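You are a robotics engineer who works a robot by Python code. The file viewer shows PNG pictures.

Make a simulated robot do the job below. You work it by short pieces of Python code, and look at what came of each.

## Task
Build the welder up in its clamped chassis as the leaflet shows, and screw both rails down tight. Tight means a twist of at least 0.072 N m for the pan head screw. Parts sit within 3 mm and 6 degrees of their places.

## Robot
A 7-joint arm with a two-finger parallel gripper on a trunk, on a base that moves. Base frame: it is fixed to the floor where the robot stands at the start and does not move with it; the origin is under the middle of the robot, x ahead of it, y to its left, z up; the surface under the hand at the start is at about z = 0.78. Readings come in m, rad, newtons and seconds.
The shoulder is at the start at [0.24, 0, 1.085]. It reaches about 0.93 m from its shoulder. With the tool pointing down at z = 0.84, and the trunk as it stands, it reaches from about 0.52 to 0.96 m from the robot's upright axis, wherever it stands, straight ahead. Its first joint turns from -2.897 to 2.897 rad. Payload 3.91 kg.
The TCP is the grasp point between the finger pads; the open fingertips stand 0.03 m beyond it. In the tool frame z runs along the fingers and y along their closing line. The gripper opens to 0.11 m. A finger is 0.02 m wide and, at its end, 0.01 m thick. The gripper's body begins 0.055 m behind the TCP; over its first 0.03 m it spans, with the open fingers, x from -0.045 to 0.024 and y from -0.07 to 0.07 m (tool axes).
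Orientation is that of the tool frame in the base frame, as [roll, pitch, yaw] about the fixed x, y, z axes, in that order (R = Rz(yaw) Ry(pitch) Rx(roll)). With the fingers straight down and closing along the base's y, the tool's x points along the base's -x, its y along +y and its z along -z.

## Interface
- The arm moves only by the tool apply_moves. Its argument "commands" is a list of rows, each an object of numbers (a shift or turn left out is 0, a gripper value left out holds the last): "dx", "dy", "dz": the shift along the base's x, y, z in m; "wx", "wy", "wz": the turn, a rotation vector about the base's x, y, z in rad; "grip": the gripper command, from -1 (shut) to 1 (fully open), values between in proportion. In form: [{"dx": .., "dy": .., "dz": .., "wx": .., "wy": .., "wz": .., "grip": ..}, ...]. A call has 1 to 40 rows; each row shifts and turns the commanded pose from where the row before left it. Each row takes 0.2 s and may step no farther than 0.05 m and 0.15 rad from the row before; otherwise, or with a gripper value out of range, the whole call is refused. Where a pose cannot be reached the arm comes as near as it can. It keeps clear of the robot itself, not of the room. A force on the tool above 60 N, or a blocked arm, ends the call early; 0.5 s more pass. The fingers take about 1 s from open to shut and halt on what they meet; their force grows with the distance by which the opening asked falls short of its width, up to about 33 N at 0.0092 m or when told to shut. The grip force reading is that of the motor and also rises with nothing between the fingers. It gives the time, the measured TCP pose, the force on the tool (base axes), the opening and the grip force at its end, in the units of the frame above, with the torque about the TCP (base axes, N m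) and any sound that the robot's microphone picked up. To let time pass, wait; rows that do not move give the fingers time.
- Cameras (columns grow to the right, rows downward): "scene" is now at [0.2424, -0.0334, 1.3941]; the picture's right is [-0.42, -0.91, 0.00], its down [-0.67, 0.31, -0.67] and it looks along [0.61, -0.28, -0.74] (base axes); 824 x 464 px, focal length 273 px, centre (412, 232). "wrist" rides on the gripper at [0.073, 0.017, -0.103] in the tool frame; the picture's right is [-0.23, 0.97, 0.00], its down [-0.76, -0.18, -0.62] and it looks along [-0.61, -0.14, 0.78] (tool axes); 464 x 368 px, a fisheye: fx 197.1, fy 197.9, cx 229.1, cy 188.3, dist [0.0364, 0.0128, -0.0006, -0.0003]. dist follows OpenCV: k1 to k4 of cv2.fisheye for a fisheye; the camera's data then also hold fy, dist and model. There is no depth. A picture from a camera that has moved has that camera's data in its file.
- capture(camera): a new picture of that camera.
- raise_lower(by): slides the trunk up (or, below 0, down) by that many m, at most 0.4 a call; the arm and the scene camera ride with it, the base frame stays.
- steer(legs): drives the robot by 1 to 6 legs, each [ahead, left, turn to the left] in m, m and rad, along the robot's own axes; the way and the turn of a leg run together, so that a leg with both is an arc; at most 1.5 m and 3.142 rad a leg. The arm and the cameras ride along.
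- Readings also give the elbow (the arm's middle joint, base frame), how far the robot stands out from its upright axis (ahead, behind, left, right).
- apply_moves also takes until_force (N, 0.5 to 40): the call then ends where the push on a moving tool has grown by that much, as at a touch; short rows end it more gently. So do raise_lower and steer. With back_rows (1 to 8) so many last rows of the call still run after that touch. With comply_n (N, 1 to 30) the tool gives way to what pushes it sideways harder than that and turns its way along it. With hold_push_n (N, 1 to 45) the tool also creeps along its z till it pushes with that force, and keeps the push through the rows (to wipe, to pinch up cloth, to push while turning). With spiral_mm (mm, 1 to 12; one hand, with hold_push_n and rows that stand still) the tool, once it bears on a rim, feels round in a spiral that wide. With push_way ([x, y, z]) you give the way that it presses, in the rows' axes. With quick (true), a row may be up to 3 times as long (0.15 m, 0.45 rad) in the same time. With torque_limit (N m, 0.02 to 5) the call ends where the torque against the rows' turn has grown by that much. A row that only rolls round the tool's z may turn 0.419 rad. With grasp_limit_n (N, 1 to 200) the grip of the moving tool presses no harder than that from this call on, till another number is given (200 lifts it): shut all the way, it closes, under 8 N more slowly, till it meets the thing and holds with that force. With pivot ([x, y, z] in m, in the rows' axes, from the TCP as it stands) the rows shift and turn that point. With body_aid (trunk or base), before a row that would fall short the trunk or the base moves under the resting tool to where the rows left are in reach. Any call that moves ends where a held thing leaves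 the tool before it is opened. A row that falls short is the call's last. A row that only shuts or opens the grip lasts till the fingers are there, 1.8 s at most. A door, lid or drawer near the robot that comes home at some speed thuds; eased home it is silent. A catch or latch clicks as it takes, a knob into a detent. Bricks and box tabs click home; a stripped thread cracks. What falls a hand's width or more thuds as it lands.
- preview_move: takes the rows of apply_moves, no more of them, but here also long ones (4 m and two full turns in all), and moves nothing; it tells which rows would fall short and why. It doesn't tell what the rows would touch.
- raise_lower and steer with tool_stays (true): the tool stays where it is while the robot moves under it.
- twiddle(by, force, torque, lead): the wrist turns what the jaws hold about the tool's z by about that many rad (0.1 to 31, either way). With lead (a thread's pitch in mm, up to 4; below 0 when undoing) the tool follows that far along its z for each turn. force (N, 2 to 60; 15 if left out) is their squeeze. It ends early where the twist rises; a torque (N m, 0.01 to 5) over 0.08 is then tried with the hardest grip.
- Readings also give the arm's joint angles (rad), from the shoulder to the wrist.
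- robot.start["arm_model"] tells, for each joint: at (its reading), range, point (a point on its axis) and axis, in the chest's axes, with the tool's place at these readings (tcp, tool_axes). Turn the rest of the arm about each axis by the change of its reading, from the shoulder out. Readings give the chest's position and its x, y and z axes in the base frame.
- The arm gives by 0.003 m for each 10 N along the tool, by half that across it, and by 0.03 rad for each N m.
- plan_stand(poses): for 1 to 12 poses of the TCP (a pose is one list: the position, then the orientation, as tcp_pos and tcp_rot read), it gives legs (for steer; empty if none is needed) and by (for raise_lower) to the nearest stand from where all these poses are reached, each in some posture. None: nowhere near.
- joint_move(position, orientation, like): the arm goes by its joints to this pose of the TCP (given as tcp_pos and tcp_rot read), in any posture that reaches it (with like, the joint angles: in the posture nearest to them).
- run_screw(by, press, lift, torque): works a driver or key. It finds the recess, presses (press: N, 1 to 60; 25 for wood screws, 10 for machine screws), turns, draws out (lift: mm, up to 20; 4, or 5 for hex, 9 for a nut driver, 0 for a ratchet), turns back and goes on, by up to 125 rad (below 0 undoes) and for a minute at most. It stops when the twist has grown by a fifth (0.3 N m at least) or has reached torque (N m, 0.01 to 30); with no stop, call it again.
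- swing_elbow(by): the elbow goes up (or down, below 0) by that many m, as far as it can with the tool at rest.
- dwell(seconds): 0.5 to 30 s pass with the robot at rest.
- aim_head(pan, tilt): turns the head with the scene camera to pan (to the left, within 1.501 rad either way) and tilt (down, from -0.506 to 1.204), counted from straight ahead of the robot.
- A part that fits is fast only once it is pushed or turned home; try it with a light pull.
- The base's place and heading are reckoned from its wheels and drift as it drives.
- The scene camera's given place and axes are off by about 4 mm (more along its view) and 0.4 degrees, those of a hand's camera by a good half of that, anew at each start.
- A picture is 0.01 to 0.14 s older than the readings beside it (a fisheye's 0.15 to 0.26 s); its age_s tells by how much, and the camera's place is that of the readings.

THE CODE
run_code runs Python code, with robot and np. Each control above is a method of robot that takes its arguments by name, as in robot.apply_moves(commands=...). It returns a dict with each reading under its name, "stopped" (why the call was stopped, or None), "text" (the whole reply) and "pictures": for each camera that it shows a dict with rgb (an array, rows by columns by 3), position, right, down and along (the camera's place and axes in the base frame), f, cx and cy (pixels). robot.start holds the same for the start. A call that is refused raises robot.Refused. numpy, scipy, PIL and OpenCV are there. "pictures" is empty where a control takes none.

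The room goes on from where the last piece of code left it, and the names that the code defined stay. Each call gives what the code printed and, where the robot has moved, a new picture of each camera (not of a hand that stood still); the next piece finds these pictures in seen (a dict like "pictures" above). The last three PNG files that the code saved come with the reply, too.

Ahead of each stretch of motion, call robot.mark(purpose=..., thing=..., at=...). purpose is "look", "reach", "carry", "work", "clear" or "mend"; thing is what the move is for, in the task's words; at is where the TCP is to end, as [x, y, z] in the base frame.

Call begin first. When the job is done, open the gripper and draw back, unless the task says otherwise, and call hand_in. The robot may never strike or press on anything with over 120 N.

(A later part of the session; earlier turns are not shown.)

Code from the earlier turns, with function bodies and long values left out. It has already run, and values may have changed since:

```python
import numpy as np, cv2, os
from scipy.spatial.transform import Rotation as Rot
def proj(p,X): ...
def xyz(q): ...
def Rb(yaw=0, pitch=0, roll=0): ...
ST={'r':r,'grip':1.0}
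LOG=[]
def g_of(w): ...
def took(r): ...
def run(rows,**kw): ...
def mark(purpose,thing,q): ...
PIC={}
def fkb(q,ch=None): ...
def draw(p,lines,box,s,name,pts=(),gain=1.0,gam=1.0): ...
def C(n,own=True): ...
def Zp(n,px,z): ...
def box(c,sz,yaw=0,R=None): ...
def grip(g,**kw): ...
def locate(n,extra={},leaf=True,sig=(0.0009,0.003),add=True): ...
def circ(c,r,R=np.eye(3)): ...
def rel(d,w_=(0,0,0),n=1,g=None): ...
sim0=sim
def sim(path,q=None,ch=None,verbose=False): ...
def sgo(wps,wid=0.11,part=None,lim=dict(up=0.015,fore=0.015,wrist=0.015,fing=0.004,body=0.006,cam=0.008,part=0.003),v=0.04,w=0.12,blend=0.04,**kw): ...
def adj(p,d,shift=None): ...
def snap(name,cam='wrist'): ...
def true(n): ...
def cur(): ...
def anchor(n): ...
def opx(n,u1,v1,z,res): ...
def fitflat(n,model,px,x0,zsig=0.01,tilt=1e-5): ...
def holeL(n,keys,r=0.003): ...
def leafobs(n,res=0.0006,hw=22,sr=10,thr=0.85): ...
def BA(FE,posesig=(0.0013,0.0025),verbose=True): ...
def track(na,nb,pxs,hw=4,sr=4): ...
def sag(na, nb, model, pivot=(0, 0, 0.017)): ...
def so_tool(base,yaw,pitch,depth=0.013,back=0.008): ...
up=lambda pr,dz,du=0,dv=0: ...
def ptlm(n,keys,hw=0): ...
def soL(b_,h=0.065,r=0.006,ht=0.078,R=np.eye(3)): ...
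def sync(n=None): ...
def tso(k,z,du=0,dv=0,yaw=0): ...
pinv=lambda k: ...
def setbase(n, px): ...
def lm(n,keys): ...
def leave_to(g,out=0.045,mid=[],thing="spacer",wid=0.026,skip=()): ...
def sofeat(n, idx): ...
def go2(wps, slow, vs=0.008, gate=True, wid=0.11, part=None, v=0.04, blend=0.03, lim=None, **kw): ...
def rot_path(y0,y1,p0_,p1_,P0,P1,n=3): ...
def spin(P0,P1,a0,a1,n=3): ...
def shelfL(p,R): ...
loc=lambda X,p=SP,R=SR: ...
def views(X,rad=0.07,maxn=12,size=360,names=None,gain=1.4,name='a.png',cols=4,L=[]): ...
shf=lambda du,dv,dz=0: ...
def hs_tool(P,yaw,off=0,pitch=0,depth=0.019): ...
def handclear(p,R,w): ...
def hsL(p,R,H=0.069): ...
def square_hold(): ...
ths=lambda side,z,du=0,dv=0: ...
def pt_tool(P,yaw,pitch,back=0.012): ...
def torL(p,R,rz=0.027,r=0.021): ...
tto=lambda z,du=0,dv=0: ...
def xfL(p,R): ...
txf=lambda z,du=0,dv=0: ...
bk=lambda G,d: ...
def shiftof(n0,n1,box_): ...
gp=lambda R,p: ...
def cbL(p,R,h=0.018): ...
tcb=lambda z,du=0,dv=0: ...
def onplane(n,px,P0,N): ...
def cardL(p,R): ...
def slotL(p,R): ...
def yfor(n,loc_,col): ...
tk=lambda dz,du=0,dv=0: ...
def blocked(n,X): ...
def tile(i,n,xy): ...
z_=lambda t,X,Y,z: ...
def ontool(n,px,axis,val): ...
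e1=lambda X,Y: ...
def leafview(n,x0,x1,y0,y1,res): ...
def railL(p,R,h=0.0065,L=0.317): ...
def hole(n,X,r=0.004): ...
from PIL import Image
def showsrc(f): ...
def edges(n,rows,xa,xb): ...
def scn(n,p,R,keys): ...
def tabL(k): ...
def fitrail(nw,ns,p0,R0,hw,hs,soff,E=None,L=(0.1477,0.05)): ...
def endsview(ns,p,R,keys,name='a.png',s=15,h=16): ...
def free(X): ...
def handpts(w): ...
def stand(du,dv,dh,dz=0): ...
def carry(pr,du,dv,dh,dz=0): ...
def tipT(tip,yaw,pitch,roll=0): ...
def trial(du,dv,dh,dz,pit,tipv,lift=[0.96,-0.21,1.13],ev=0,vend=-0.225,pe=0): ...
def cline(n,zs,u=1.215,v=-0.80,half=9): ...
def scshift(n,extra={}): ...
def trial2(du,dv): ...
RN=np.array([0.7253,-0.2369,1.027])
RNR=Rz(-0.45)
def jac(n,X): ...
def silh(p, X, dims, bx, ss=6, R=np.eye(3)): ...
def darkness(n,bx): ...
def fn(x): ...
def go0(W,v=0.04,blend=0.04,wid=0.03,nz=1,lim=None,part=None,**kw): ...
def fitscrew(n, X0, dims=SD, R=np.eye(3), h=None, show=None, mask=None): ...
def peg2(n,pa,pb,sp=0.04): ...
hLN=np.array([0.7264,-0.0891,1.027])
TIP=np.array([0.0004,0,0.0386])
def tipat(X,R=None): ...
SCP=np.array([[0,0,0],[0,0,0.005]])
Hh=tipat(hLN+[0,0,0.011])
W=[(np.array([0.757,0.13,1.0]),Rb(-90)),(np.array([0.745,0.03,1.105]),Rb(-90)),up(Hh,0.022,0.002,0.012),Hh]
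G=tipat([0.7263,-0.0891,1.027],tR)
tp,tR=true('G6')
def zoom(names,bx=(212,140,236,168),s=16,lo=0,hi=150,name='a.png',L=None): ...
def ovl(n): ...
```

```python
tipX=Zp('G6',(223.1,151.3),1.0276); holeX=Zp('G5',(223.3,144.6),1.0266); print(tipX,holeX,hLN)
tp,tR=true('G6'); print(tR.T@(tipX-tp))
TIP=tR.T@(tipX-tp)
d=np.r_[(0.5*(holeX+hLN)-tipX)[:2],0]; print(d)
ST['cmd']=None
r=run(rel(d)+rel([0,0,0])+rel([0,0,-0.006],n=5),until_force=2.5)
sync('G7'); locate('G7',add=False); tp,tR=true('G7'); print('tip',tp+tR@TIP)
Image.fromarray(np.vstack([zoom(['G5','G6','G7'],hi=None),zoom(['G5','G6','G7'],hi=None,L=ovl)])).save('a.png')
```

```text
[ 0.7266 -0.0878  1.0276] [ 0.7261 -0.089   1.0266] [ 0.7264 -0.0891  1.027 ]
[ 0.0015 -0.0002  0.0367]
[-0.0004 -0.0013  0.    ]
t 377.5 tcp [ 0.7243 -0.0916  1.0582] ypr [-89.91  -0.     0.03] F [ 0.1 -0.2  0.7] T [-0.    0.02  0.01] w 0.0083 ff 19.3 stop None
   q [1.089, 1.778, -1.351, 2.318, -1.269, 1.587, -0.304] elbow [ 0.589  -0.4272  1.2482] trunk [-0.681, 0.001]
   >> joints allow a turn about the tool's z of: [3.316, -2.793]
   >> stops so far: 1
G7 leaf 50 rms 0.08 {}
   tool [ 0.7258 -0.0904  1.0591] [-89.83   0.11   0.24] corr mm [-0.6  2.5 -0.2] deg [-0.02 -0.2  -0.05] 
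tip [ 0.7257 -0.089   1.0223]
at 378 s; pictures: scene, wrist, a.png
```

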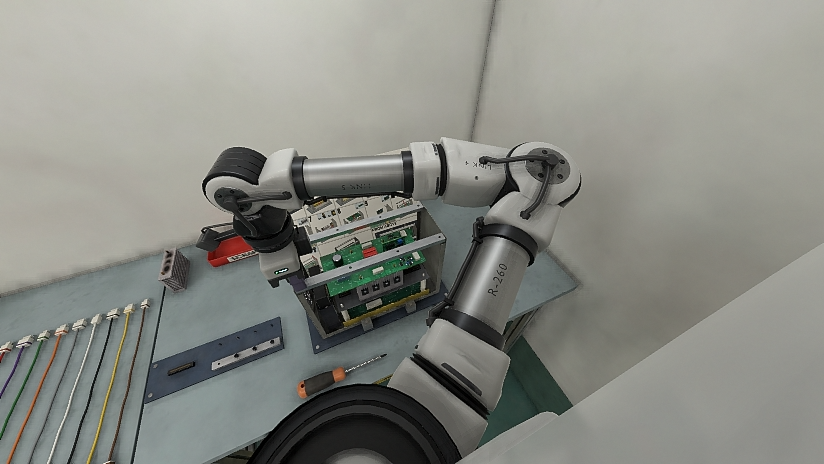

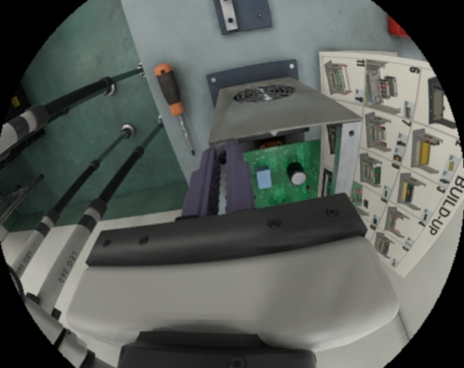

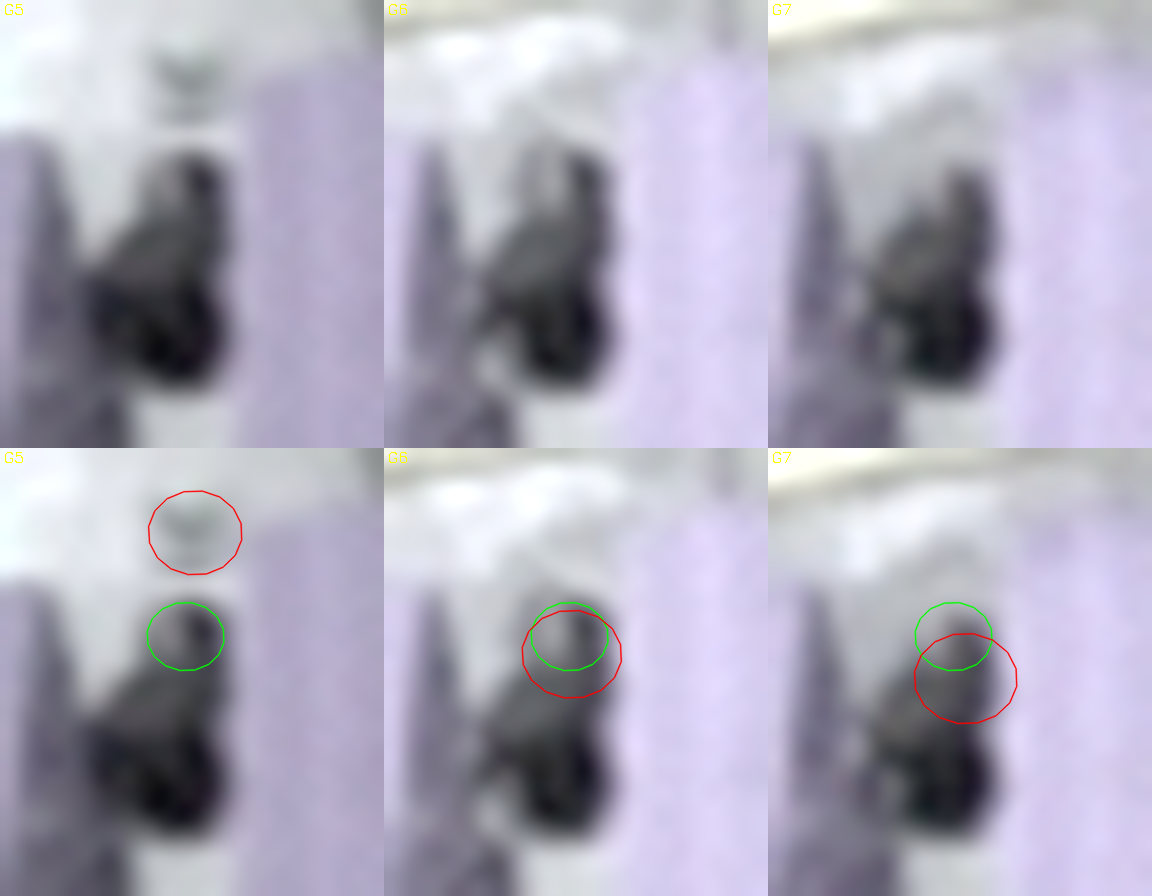

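```python
r=run(rel([0,0,-0.0016],n=2)+rel([0,0,0],n=3),until_force=2.5)
print(r['text'])
sync('G8'); locate('G8',add=False); tp,tR=true('G8'); print('tip',tp+tR@TIP)
Image.fromarray(np.vstack([zoom(['G6','G7','G8'],hi=None),zoom(['G6','G7','G8'],hi=None,L=ovl)])).save('a.png')
```

```text
t 378.9 tcp [ 0.7254 -0.09    1.0574] ypr [-89.91  -0.     0.03] F [ 0.8 -0.6  0.8] T [-0.01  0.01  0.03] w 0.0083 ff 19.1 stop stopped in row 4: the force on the tool changed by as much as was asked; the commanded pose now lies on the row's line, as far along as the tool got
   q [1.089, 1.777, -1.354, 2.32, -1.274, 1.585, -0.302] elbow [ 0.589  -0.4272  1.2482] trunk [-0.682, 0.001]
   >> mean force: [0.57, -0.75, 1.66]
   >> joints allow a turn about the tool's z of: [3.316, -2.793]
   >> stops so far: 1
   >> stopped in row 4: the force on the tool changed by as much as was asked; the commanded pose now lies on the row's line, as far along as the tool got
time: 378.9
tcp_pos: [0.7109, -0.1797, 1.0586]
tcp_rot: [3.141, 0.0, 1.453]
contact_force: [0.7, -0.7, 0.8]
mean force: [0.57, -0.75, 1.66]
wrist_torque: [-0.01, 0.01, 0.03]
grip_width: 0.0083
finger_force: 19.1
joint angles: [1.089, 1.777, -1.354, 2.32, -1.274, 1.585, -0.302]
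elbow: [0.5326, -0.4957, 1.2482]
joints allow a turn about the tool's z of: [3.316, -2.793]
trunk travel left (down, up): [-0.682, 0.001]
robot x, y, heading: [0.132, -0.1552, -0.103]
stands out: [0.633, 0.34, 0.34, 0.36]
chest position: [0.2722, -0.1713, 1.1674]
chest axes: [[0.9945, -0.1045, 0.0], [0.1045, 0.9945, 0.0], [0.0, 0.0, 1.0]]
head pan, tilt: [-0.431, 0.834]
stops so far: 1
stopped in row 4: the force on the tool changed by as much as was asked; the commanded pose now lies on the row's line, as far along as the tool got
G8 leaf 50 rms 0.07 {}
   tool [ 0.7261 -0.0898  1.0575] [-89.92   0.17   0.09] corr mm [-0.9  1.4 -0.8] deg [-0.09 -0.12 -0.14] 
tip [ 0.7259 -0.0884  1.0208]
at 379 s; pictures: scene, wrist, a.png
```

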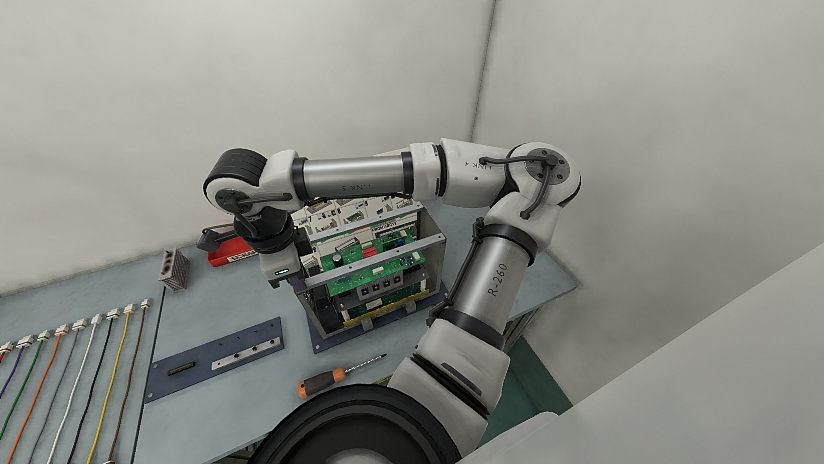

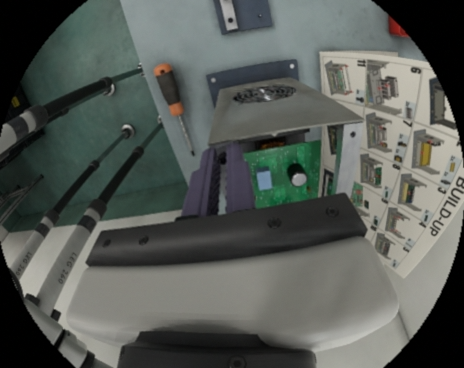

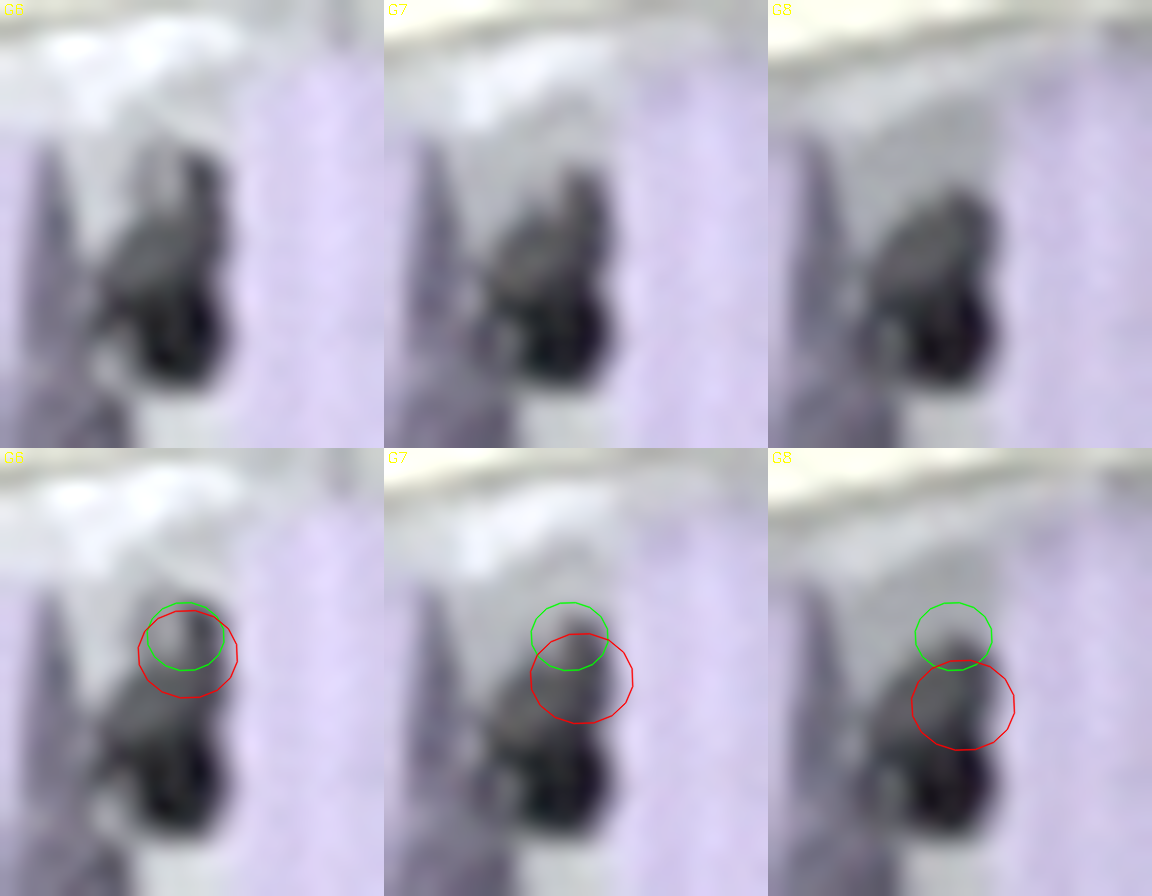

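```python
mark("work","pan head screw",[0.7263,-0.0891,1.058])
grip(g_of(0.017))
r=run(rel([0.0002,0.0008,0.0006])+rel([0,0,0]))
sync('G9'); locate('G9',add=False); tp,tR=true('G9')
def headL(X,dk=0.0088,k=0.0028): return [(circ(np.array(X),dk/2),(0,255,0)),(circ(np.array(X)+[0,0,k],dk/2),(0,255,255))]
Image.fromarray(np.vstack([zoom(['G8','G9'],hi=None,bx=(208,142,240,172)),zoom(['G8','G9'],hi=None,bx=(208,142,240,172),L=lambda n:headL([0.7262,-0.0888,1.0308]))])).save('a.png')
```

```text
t 379.6 tcp [ 0.7253 -0.0901  1.0574] ypr [-89.91  -0.     0.03] F [-0.2 -0.8  0.2] T [-0.01 -0.   -0.01] w 0.0173 ff 0.1 stop None
   q [1.089, 1.777, -1.354, 2.32, -1.274, 1.585, -0.302] elbow [ 0.589  -0.4272  1.2482] trunk [-0.682, 0.001]
   >> mean force: [0.13, -0.11, -0.11]
   >> joints allow a turn about the tool's z of: [3.316, -2.793]
   >> stops so far: 1
t 380.1 tcp [ 0.7252 -0.0892  1.0578] ypr [-89.91  -0.     0.03] F [-0.2  0.8  0.5] T [-0.03  0.03 -0.01] w 0.0173 ff 0.1 stop None
   q [1.086, 1.778, -1.353, 2.318, -1.271, 1.585, -0.3] elbow [ 0.5901 -0.4257  1.2444] trunk [-0.682, 0.001]
   >> joints allow a turn about the tool's z of: [3.316, -2.793]
   >> stops so far: 1
G9 leaf 50 rms 0.09 {}
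   tool [ 0.7259 -0.0896  1.0578] [-89.92   0.16   0.08] corr mm [-1.   1.3 -1.3] deg [-0.06 -0.04 -0.12]
at 380 s; pictures: scene, wrist, a.png
```

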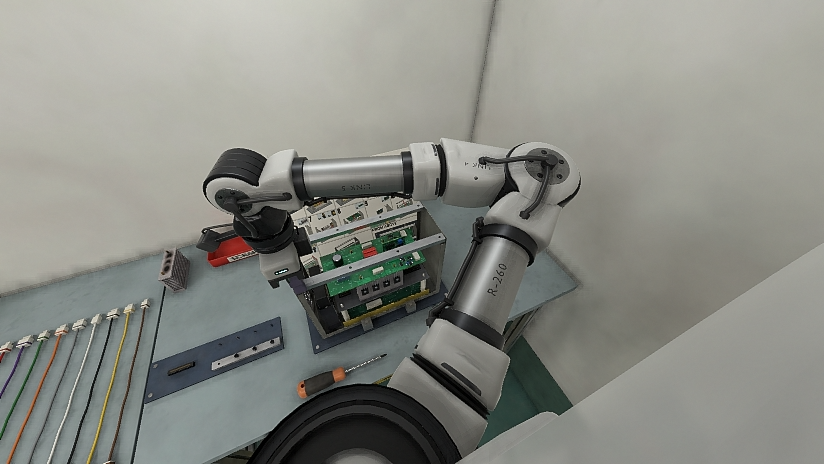

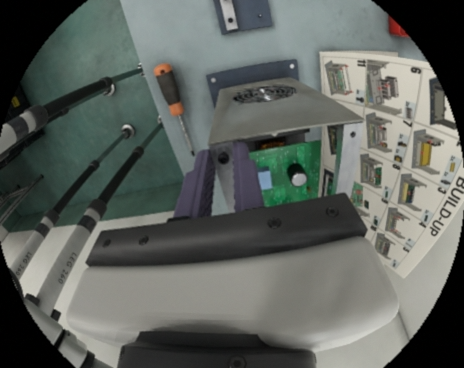

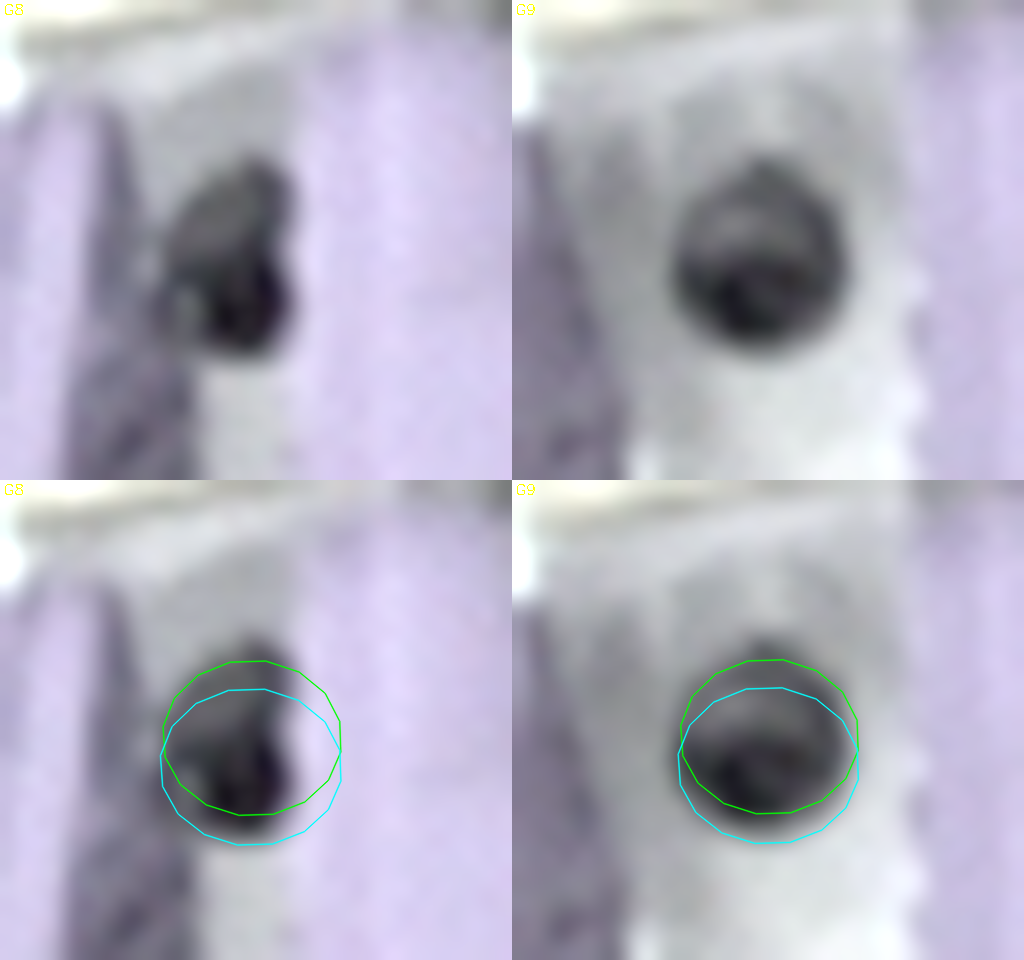

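```python
run(rel([0.0003,0.0007,0.0008]))
r=took(robot.twiddle(by=12.5,force=15,torque=0.11,lead=0.3)); ST['cmd']=None
print(r['text'])
sync('G10')
try: locate('G10',add=False)
except Exception as e: print(e)
tp,tR=true('G10')
Image.fromarray(np.vstack([zoom(['G9','G10'],hi=None,bx=(208,142,240,172)),zoom(['G9','G10'],hi=None,bx=(208,142,240,172),L=lambda n:headL([0.7262,-0.0888,1.0308]))])).save('a.png')
```

```text
t 380.7 tcp [ 0.7261 -0.0886  1.0596] ypr [-89.91  -0.     0.03] F [-0.3 -0.5  0.9] T [-0.02  0.02 -0.01] w 0.0173 ff 0.0 stop None
   q [1.082, 1.78, -1.351, 2.316, -1.269, 1.587, -0.3] elbow [ 0.5922 -0.4239  1.2487] trunk [-0.682, 0.001]
   >> joints allow a turn about the tool's z of: [3.316, -2.793]
   >> stops so far: 1
t 428.1 tcp [ 0.7247 -0.0892  1.0579] ypr [-87.33   0.11  -0.38] F [-0.1  0.5  0.1] T [ 0.01  0.   -0.01] w 0.0147 ff 0.0 stop None
   q [1.045, 1.632, -1.293, 2.314, -1.33, 1.735, -0.305] elbow [ 0.6078 -0.4233  1.1979] trunk [-0.682, 0.001]
   >> mean force: [0.15, -0.06, -0.05]
   >> stops so far: 1
   >> fingers rolled: 12.497
   >> strokes: 6
time: 428.1
tcp_pos: [0.7103, -0.1788, 1.0591]
tcp_rot: [-3.135, 0.002, 1.498]
contact_force: [0.0, 0.5, 0.1]
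mean force: [0.15, -0.06, -0.05]
wrist_torque: [0.01, 0.0, -0.01]
grip_width: 0.0147
finger_force: 0.0
joint angles: [1.045, 1.632, -1.293, 2.314, -1.33, 1.735, -0.305]
elbow: [0.5518, -0.4941, 1.1979]
trunk travel left (down, up): [-0.682, 0.001]
robot x, y, heading: [0.132, -0.1552, -0.103]
stands out: [0.634, 0.34, 0.34, 0.359]
chest position: [0.2722, -0.1712, 1.1678]
chest axes: [[0.9945, -0.1045, 0.0], [0.1045, 0.9945, 0.0], [0.0, 0.0, 1.0]]
head pan, tilt: [-0.431, 0.834]
stops so far: 1
fingers rolled: 12.497
strokes: 6
G10 leaf 49 rms 0.09 {}
   tool [ 0.726  -0.0891  1.0586] [-87.36   0.17  -0.22] corr mm [-0.3  1.3 -0.6] deg [-0.11 -0.2  -0.12]
at 428 s; pictures: scene, wrist, a.png
```

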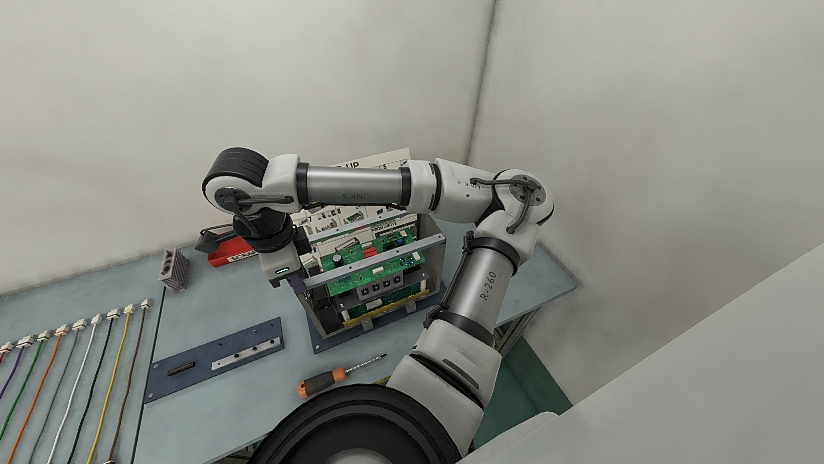

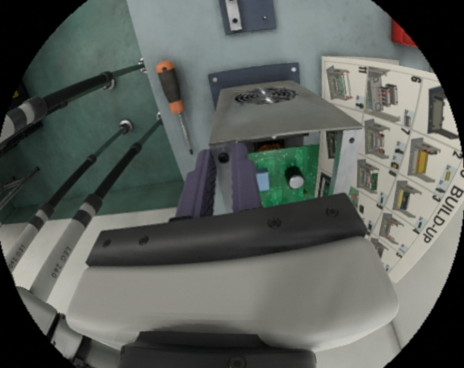

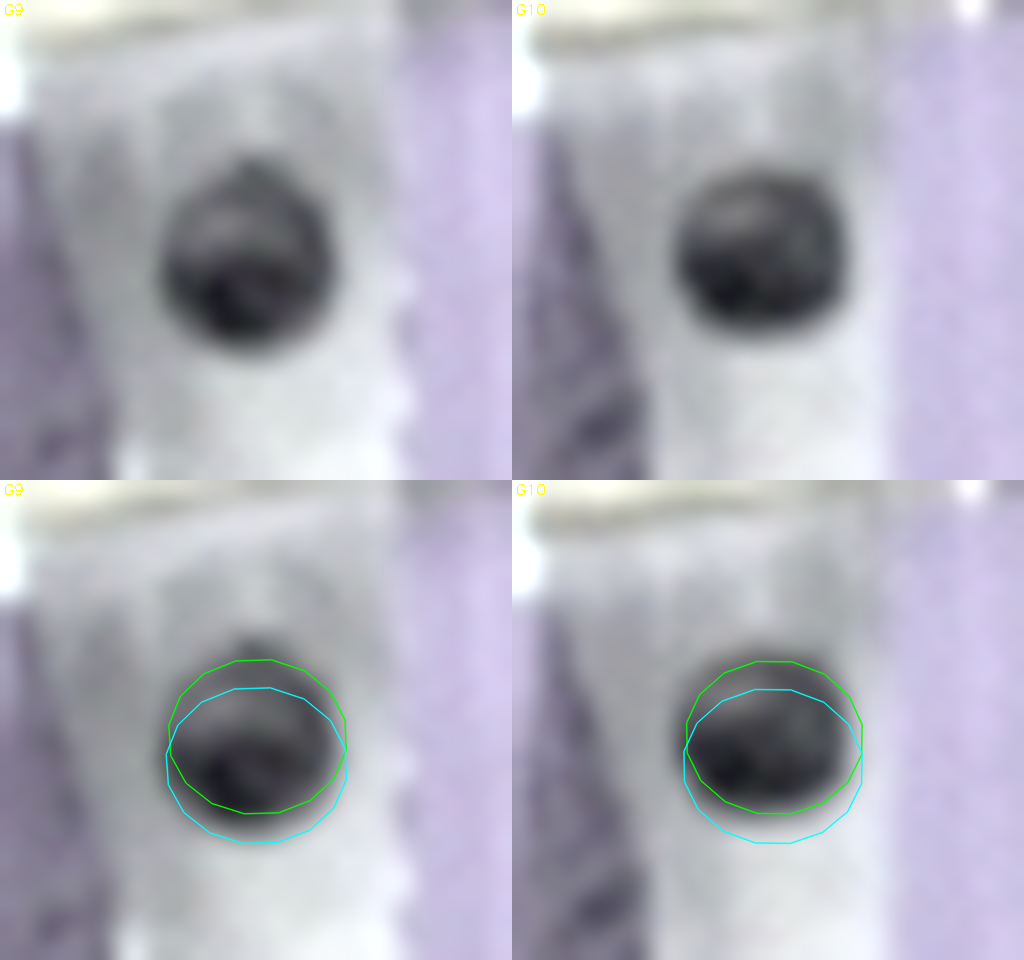

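```python
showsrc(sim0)
q0=np.array([1.082, 1.78, -1.351, 2.316, -1.269, 1.587, -0.3])
def strokes(q,n,a0,a1,ch=None,f=None,step=0.3):
    p0,R0_,_,_=fkb(q,ch); out=[]
    Rr=lambda a:R0_@Rot.from_rotvec([0,0,a]).as_matrix()
    seq=lambda a,b:[(p0,Rr(t)) for t in np.linspace(a,b,int(abs(b-a)/step)+2)[1:]]
    f=f or sim
    q=f(seq(0,a0),q,ch)[-1][0] if a0 else q
    for i in range(n):
        o=f(seq(a0,a1)+seq(a1,a0),q,ch); q=o[-1][0]; out.append((np.round(q,2),np.round(min(x[1][2] for x in o),3),np.round(o[-1][1],3)))
    return out
for a0,a1 in [(0,2.08),(-2.08,0),(-1.04,1.04)]:
    print(a0,a1)
    for f in (sim,sim0):
        o=strokes(q0,12,a0,a1,f=f); print('  ',o[0],o[5],o[11],sep='\n     ')
```

```text
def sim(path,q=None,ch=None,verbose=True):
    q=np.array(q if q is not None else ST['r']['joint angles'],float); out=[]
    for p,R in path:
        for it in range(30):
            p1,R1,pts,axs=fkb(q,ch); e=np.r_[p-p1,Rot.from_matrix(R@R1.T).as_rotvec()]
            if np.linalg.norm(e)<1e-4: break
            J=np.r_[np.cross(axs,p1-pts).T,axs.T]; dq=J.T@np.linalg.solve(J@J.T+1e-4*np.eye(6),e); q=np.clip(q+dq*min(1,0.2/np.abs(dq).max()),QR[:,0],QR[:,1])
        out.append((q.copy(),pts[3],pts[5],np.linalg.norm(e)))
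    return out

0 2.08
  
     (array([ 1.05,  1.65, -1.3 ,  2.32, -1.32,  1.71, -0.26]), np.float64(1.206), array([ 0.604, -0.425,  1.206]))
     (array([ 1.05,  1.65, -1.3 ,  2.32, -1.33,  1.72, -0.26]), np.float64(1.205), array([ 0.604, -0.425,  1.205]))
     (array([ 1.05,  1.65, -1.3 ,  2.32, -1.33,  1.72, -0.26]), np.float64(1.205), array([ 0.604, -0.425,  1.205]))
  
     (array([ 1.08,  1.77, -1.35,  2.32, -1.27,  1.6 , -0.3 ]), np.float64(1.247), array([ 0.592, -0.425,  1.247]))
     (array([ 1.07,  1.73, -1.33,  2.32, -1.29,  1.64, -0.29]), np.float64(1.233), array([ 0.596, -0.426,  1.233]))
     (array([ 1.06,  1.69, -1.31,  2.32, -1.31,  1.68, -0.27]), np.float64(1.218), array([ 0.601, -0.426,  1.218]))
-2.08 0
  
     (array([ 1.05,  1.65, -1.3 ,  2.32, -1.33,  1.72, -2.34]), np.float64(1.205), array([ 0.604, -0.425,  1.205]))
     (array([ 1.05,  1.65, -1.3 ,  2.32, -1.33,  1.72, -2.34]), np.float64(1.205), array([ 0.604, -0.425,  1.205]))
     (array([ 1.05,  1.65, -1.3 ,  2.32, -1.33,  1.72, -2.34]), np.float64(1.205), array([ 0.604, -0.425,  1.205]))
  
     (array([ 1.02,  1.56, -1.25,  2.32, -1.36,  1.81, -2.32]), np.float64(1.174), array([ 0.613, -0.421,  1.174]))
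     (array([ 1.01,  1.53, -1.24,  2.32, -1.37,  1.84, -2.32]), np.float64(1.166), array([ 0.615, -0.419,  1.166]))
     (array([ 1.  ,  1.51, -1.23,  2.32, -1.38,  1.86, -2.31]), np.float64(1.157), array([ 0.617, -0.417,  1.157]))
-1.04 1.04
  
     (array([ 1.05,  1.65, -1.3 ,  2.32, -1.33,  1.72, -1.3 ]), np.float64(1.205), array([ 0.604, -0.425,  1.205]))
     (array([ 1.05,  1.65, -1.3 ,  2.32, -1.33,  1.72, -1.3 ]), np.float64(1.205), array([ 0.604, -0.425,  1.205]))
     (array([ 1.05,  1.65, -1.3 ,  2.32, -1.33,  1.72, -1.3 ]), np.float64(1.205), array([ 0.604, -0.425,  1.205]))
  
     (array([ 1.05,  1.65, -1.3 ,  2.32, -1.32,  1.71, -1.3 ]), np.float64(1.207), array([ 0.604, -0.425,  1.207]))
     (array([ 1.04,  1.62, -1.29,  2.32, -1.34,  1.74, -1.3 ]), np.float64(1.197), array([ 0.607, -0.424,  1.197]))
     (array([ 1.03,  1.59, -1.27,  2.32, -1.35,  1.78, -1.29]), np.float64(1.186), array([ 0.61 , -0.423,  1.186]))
at 428 s; pictures: none, as the robot has not moved
```

```python
r=took(robot.twiddle(by=31,force=15,torque=0.11,lead=0.1)); ST['cmd']=None
print(r['text'])
sync('G11')
try: locate('G11',add=False)
except Exception as e: print(e)
tp,tR=true('G11')
Image.fromarray(np.vstack([zoom(['G10','G11'],hi=None,bx=(208,142,240,172)),zoom(['G10','G11'],hi=None,bx=(208,142,240,172),L=lambda n:headL([0.7262,-0.0888,1.027]))])).save('a.png')
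```

```text
t 504.0 tcp [ 0.7252 -0.0895  1.0623] ypr [-42.01   0.52  -0.49] F [-0.3  0.3  0. ] T [ 0.02 -0.04 -0.01] w 0.0 ff 0.0 stop the grip shut on nothing
   q [0.962, 1.417, -1.18, 2.314, -1.421, 1.972, -1.044] elbow [ 0.6271 -0.4023  1.1273] trunk [-0.685, -0.002]
   >> mean force: [-0.14, -0.27, 0.1]
   >> stops so far: 1
   >> fingers rolled: 14.923
   >> strokes: 6
   >> stopped: the grip shut on nothing
time: 504.0
tcp_pos: [0.7107, -0.1791, 1.0635]
tcp_rot: [-3.133, 0.009, 2.289]
contact_force: [-0.3, 0.3, 0.0]
mean force: [-0.14, -0.27, 0.1]
wrist_torque: [0.02, -0.04, -0.01]
grip_width: 0.0
finger_force: 0.0
joint angles: [0.962, 1.417, -1.18, 2.314, -1.421, 1.972, -1.044]
elbow: [0.5735, -0.4756, 1.1273]
trunk travel left (down, up): [-0.685, -0.002]
robot x, y, heading: [0.132, -0.1552, -0.103]
stands out: [0.633, 0.34, 0.34, 0.348]
chest position: [0.2727, -0.1707, 1.1693]
chest axes: [[0.9945, -0.1045, 0.0], [0.1045, 0.9945, 0.0], [0.0, 0.0, 1.0]]
head pan, tilt: [-0.431, 0.834]
stops so far: 1
fingers rolled: 14.923
strokes: 6
stopped: the grip shut on nothing
G11 leaf 2 rms 0.20 {}
   tool [ 0.7272 -0.0888  1.063 ] [-41.88   0.78  -0.38] corr mm [-0.3  2.5 -0.6] deg [ 0.04 -0.23 -0.04]
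at 504 s; pictures: scene, wrist, a.png
```

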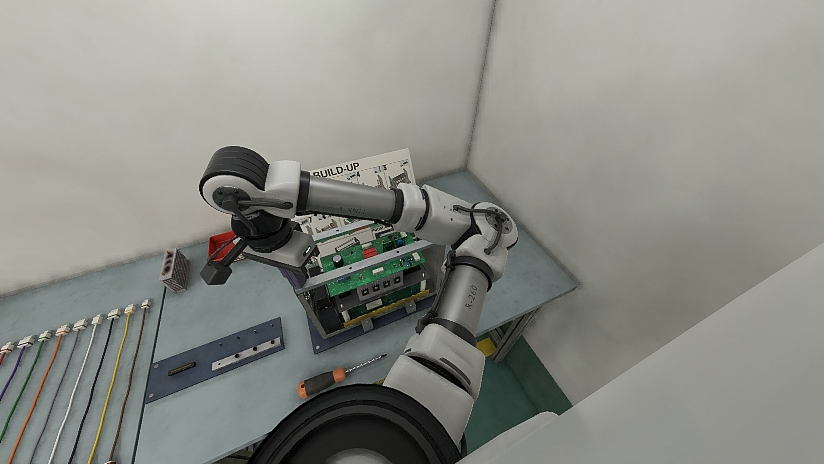

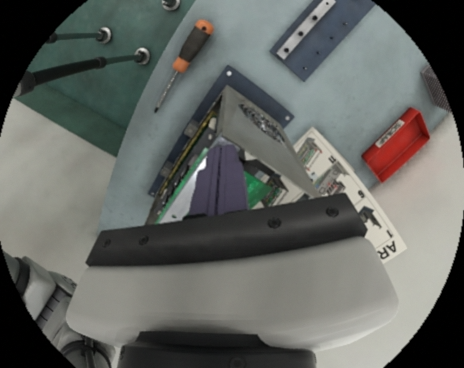

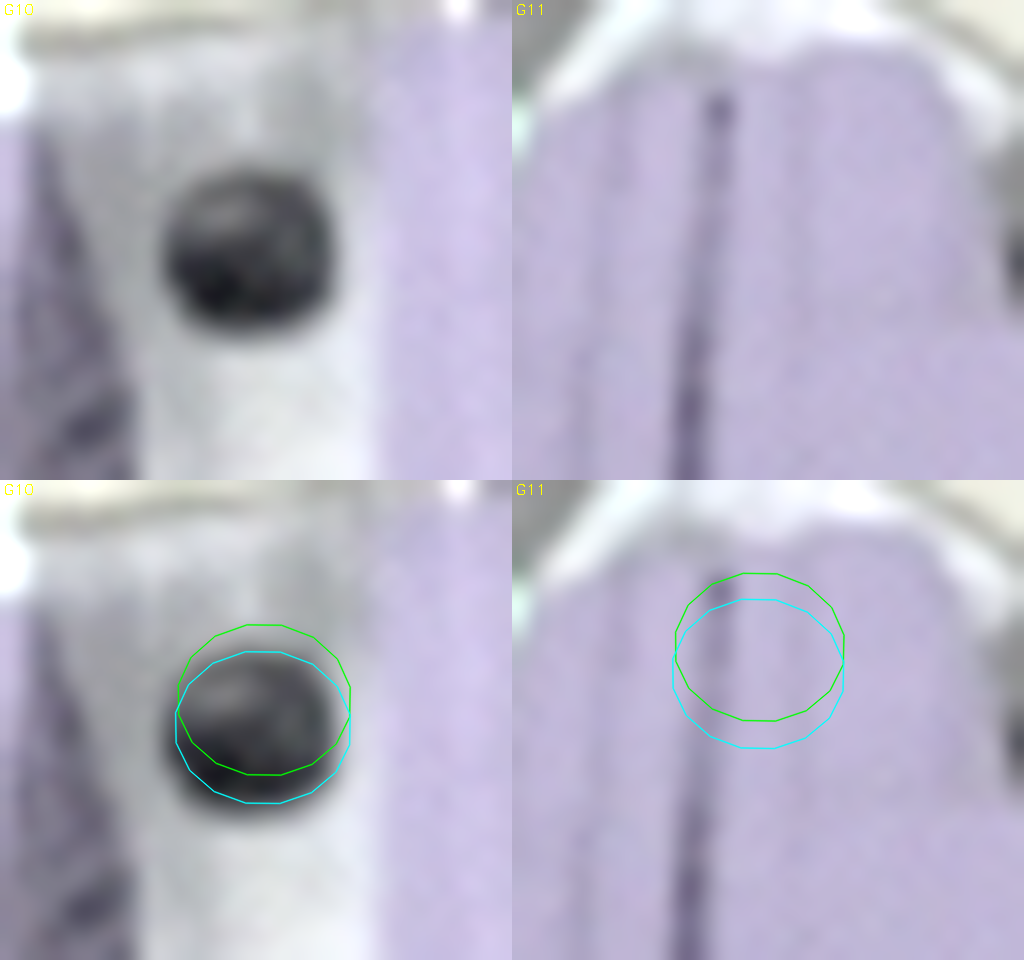

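```python
mark("mend","pan head screw",[0.7263,-0.0891,1.058])
grip(g_of(0.017))
print(ST['r']['text'])
sync('G12')
try: locate('G12',add=False)
except Exception as e: print(e)
snap('G12s','scene')
tp,tR=true('G12')
Image.fromarray(np.vstack([zoom(['G10','G12'],hi=None,bx=(204,134,244,172),s=14),zoom(['G10','G12'],hi=None,bx=(204,134,244,172),s=14,L=lambda n:headL([0.7258,-0.0888,1.027])+[(l,(255,0,0)) for l in box(RN-[0,0,0.00001],[0.0195,0.316,0.00002],R=RNR) if False])])).save('a.png')
m=proj(C('G12s'),xyz(RN)).astype(int); draw(C('G12s'),[],(m[0]-110,m[1]-70,m[0]+100,m[1]+70),6,'b.png',gain=1.2)
```

```text
t 504.8 tcp [ 0.7252 -0.0895  1.0623] ypr [-42.01   0.52  -0.49] F [ 0.3  0.  -0.7] T [-0.    0.02  0.  ] w 0.0171 ff 0.1 stop None
   q [0.962, 1.417, -1.18, 2.314, -1.421, 1.972, -1.044] elbow [ 0.6271 -0.4023  1.1273] trunk [-0.685, -0.002]
   >> mean force: [-0.1, -0.05, 0.12]
   >> joints allow a turn about the tool's z of: [4.189, -1.92]
   >> stops so far: 1
time: 504.8
tcp_pos: [0.7107, -0.1791, 1.0635]
tcp_rot: [-3.133, 0.009, 2.289]
contact_force: [0.3, 0.0, -0.7]
mean force: [-0.1, -0.05, 0.12]
wrist_torque: [0.0, 0.02, 0.0]
grip_width: 0.0171
finger_force: 0.1
joint angles: [0.962, 1.417, -1.18, 2.314, -1.421, 1.972, -1.044]
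elbow: [0.5735, -0.4756, 1.1273]
joints allow a turn about the tool's z of: [4.189, -1.92]
trunk travel left (down, up): [-0.685, -0.002]
robot x, y, heading: [0.132, -0.1552, -0.103]
stands out: [0.633, 0.34, 0.34, 0.348]
chest position: [0.2727, -0.1707, 1.1693]
chest axes: [[0.9945, -0.1045, 0.0], [0.1045, 0.9945, 0.0], [0.0, 0.0, 1.0]]
head pan, tilt: [-0.431, 0.834]
stops so far: 1
G12 leaf 2 rms 0.19 {}
   tool [ 0.7272 -0.0888  1.063 ] [-41.88   0.77  -0.38] corr mm [-0.3  2.5 -0.6] deg [ 0.04 -0.24 -0.03]
at 505 s; pictures: scene, wrist, a.png, b.png
```

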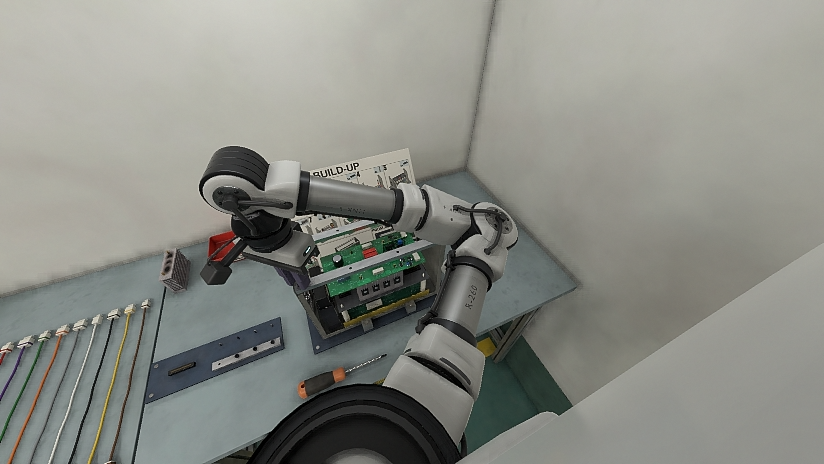

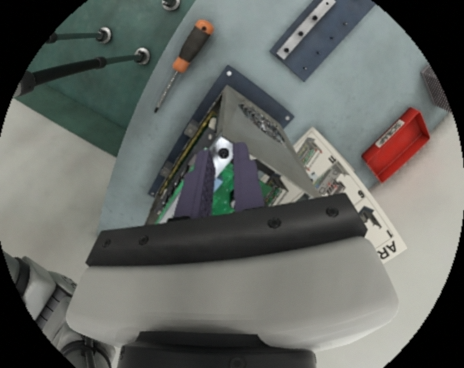

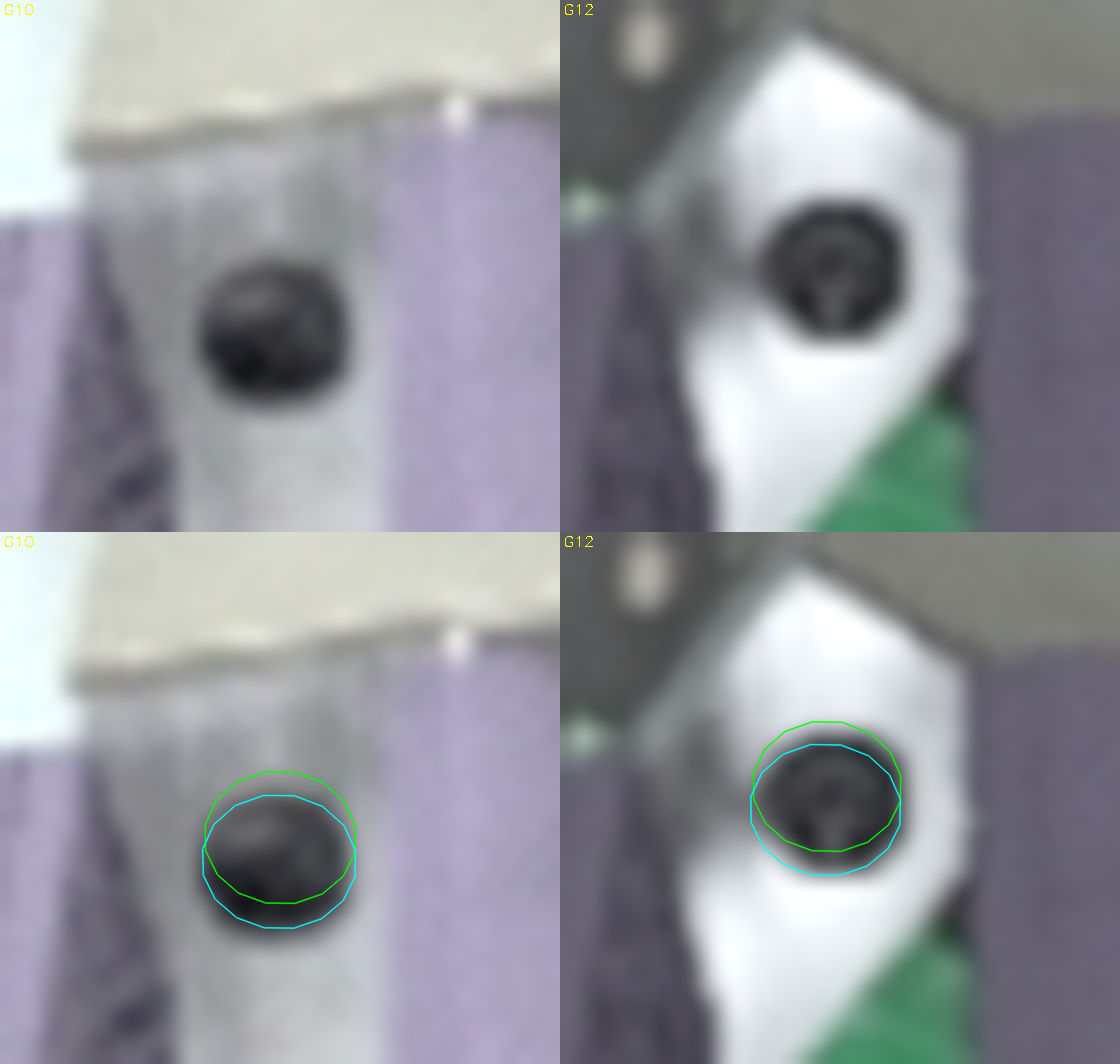

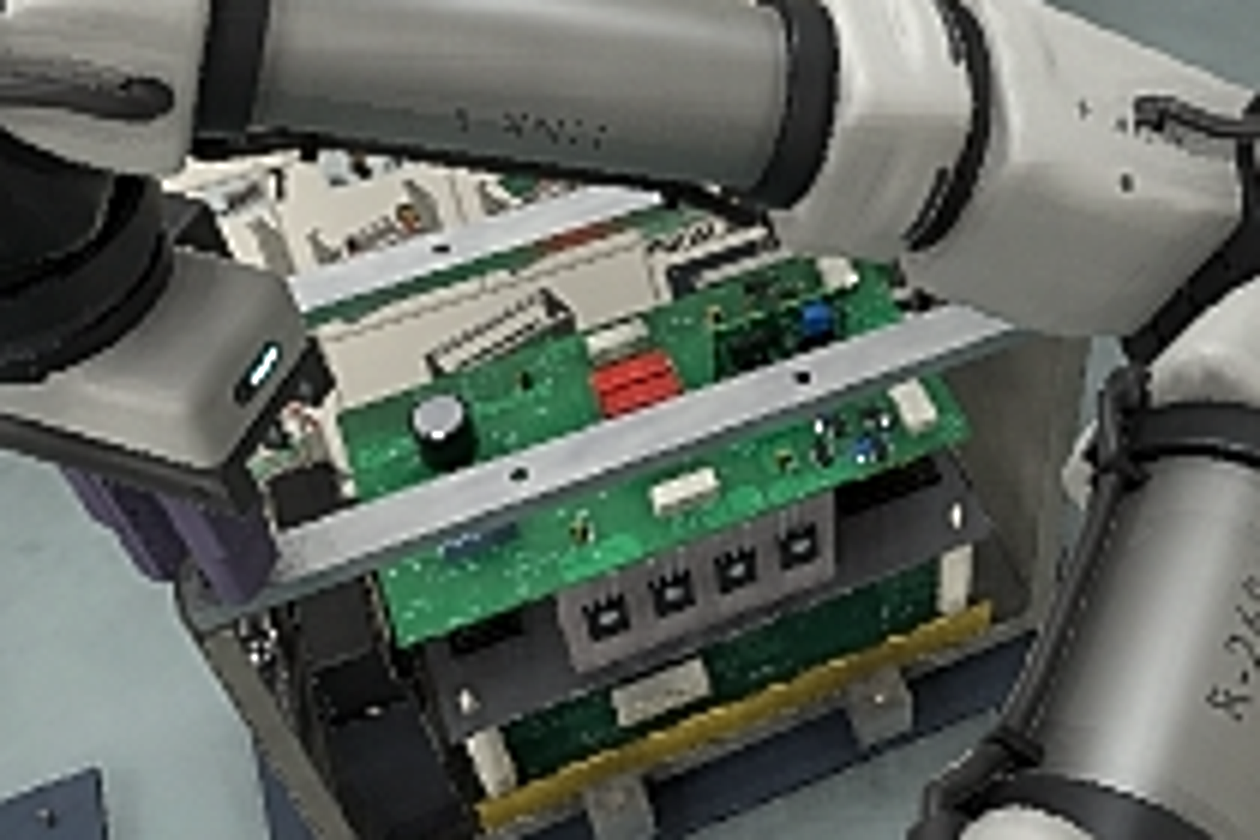

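```python
r=took(robot.swing_elbow(by=0.11)); ST['cmd']=None
print(r['text'])
sync('G13')
def headfit(n,z,X0=None,show=None):
    X0=np.array([*(X0 if X0 is not None else hLN)[:2],z])
    return fitscrew(n,X0,dims=np.array([0.0086,0.0033,0.0065,0.004,max(z-1.027,0.0001)]),show=show)
try: locate('G13',add=False)
except Exception as e: print(e)
for n in ['G9','G10','G12','G13']:
    tp,tR=true(n); print(n,tp,[np.round(headfit(n,z),4).tolist() for z in (1.027,1.029,1.031)])
```

```text
t 506.0 tcp [ 0.7253 -0.0895  1.0623] ypr [-42.01   0.52  -0.49] F [ 0.2 -0.6 -0.2] T [-0.    0.02 -0.03] w 0.0171 ff 0.0 stop None
   q [1.07, 1.752, -1.333, 2.314, -1.283, 1.632, -1.122] elbow [ 0.5934 -0.425   1.2416] trunk [-0.685, -0.002]
   >> stops so far: 1
time: 506.0
tcp_pos: [0.7108, -0.1791, 1.0635]
tcp_rot: [-3.133, 0.009, 2.289]
contact_force: [0.1, -0.6, -0.2]
wrist_torque: [0.0, 0.02, -0.03]
grip_width: 0.0171
finger_force: 0.0
joint angles: [1.07, 1.752, -1.333, 2.314, -1.283, 1.632, -1.122]
elbow: [0.5373, -0.4941, 1.2416]
trunk travel left (down, up): [-0.685, -0.002]
robot x, y, heading: [0.132, -0.1552, -0.103]
stands out: [0.633, 0.34, 0.34, 0.356]
chest position: [0.2728, -0.1708, 1.1688]
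chest axes: [[0.9945, -0.1045, -0.0001], [0.1045, 0.9945, 0.0], [0.0001, 0.0, 1.0]]
head pan, tilt: [-0.431, 0.834]
stops so far: 1
G13 leaf 2 rms 0.19 {}
   tool [ 0.7272 -0.089   1.0631] [-41.92   0.81  -0.43] corr mm [-0.4  2.3 -0.6] deg [ 0.02 -0.23 -0.05] 
G9 [ 0.7259 -0.0896  1.0578] [[0.7251, -0.0904, 1.027], [0.7254, -0.0893, 1.029], [0.7257, -0.0881, 1.031]]
G10 [ 0.726  -0.0891  1.0586] [[0.7251, -0.0899, 1.027], [0.7254, -0.0888, 1.029], [0.7256, -0.0877, 1.031]]
G12 [ 0.7272 -0.0888  1.063 ] [[0.7264, -0.0888, 1.027], [0.7258, -0.0879, 1.029], [0.7252, -0.0869, 1.031]]
G13 [ 0.7272 -0.089   1.0631] [[0.7266, -0.089, 1.027], [0.726, -0.088, 1.029], [0.7254, -0.0871, 1.031]]
at 506 s; pictures: scene, wrist
```

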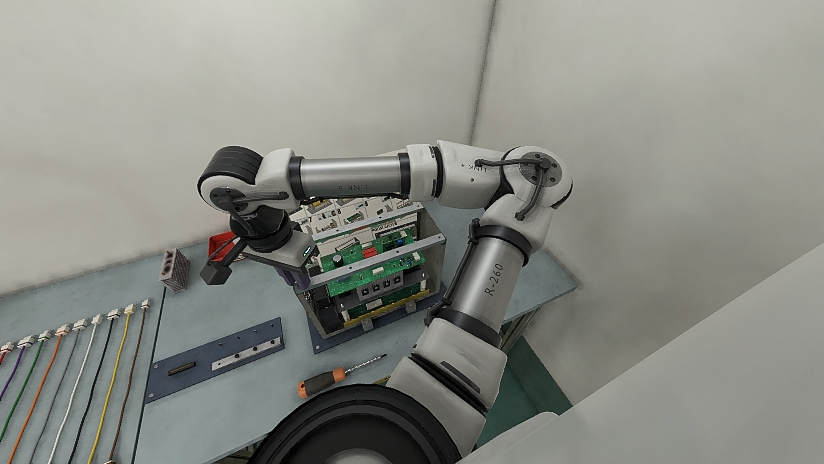

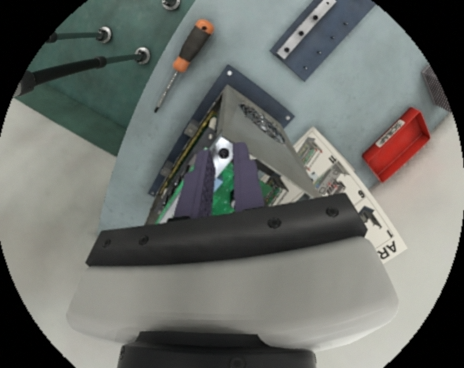

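```python
import time
t0=time.time(); rr=[robot.capture(camera='scene') for _ in range(4)]; print(time.time()-t0); print(rr[0].keys()); print(rr[0]['text']); print([x.get('wrist_torque') for x in rr],[x.get('time') for x in rr])
T=np.array([l['wrist_torque'] for l in LOG[-200:] if l.get('finger_force',1)<0.5]); print(len(T),T.mean(0),T.std(0))
print(ST['r']['wrist_torque'])
```

```text
1.0280580520629883
dict_keys(['stopped', 'text', 'taken', 'pictures'])
taken
[None, None, None, None] [None, None, None, None]
83 [-0.0031 -0.0027 -0.0007] [0.0201 0.0197 0.02  ]
[0.0, 0.02, -0.03]
at 506 s; pictures: none, as the robot has not moved
```

```python
anchor('G13'); tp,tR=true('G13'); hd=headfit('G13',1.027); print(hd,tp+tR@[0,0,0.03])
Rg=Rb(-42)
G=(np.array([hd[0],hd[1],1.027])-Rg@[0,0,0.03],Rg)
r=go2([up(G,0.003)],[up(G,-0.002)],vs=0.001,gate=False,wid=0.017,v=0.003,until_force=2.0)
sync('G14')
def relhead(n,zt,show=None,gap=0.0001):
    tp,tR=true(n); X=fitscrew(n,tp+tR@[0,0,zt],dims=np.array([0.0086,0.0033,0.0065,0.004,gap]),show=show); X=fitscrew(n,X,dims=np.array([0.0086,0.0033,0.0065,0.004,gap]),show=show); return X-(tp+tR@[0,0,zt]),tR.T@(X-tp)
print(true('G14')[0],relhead('G14',0.0305,'a.png'))
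```

```text
[ 0.7266 -0.089   1.027 ] [ 0.7273 -0.0894  1.0331]
rows 5 min {'up': 0.18, 'fore': 0.187, 'wrist': 0.187, 'fing': 0.0, 'body': 0.082, 'cam': 0.129} maxerr 0.0001 qend [ 1.07  1.74 -1.35  2.33 -1.3   1.61 -1.11] el [ 0.596 -0.425  1.235]
t 508.0 tcp [ 0.7256 -0.0901  1.0573] ypr [-42.01  -0.11  -0.03] F [-0.1  0.4  0.3] T [ 0.02  0.01 -0.01] w 0.0171 ff 0.1 stop stopped in row 7: the force on the tool changed by as much as was asked; the commanded pose now lies on the row's line, as far along as the tool got
   q [1.075, 1.737, -1.342, 2.316, -1.292, 1.625, -1.127] elbow [ 0.5942 -0.4264  1.2362] trunk [-0.683, -0.001]
   >> joints allow a turn about the tool's z of: [4.189, -1.92]
   >> stops so far: 1
   >> stopped in row 7: the force on the tool changed by as much as was asked; the commanded pose now lies on the row's line, as far along as the tool got
[ 0.726  -0.0894  1.0577] (array([-0.0014,  0.0009,  0.    ]), array([ 0.0016, -0.0002,  0.0305]))
at 508 s; pictures: scene, wrist, a.png
```

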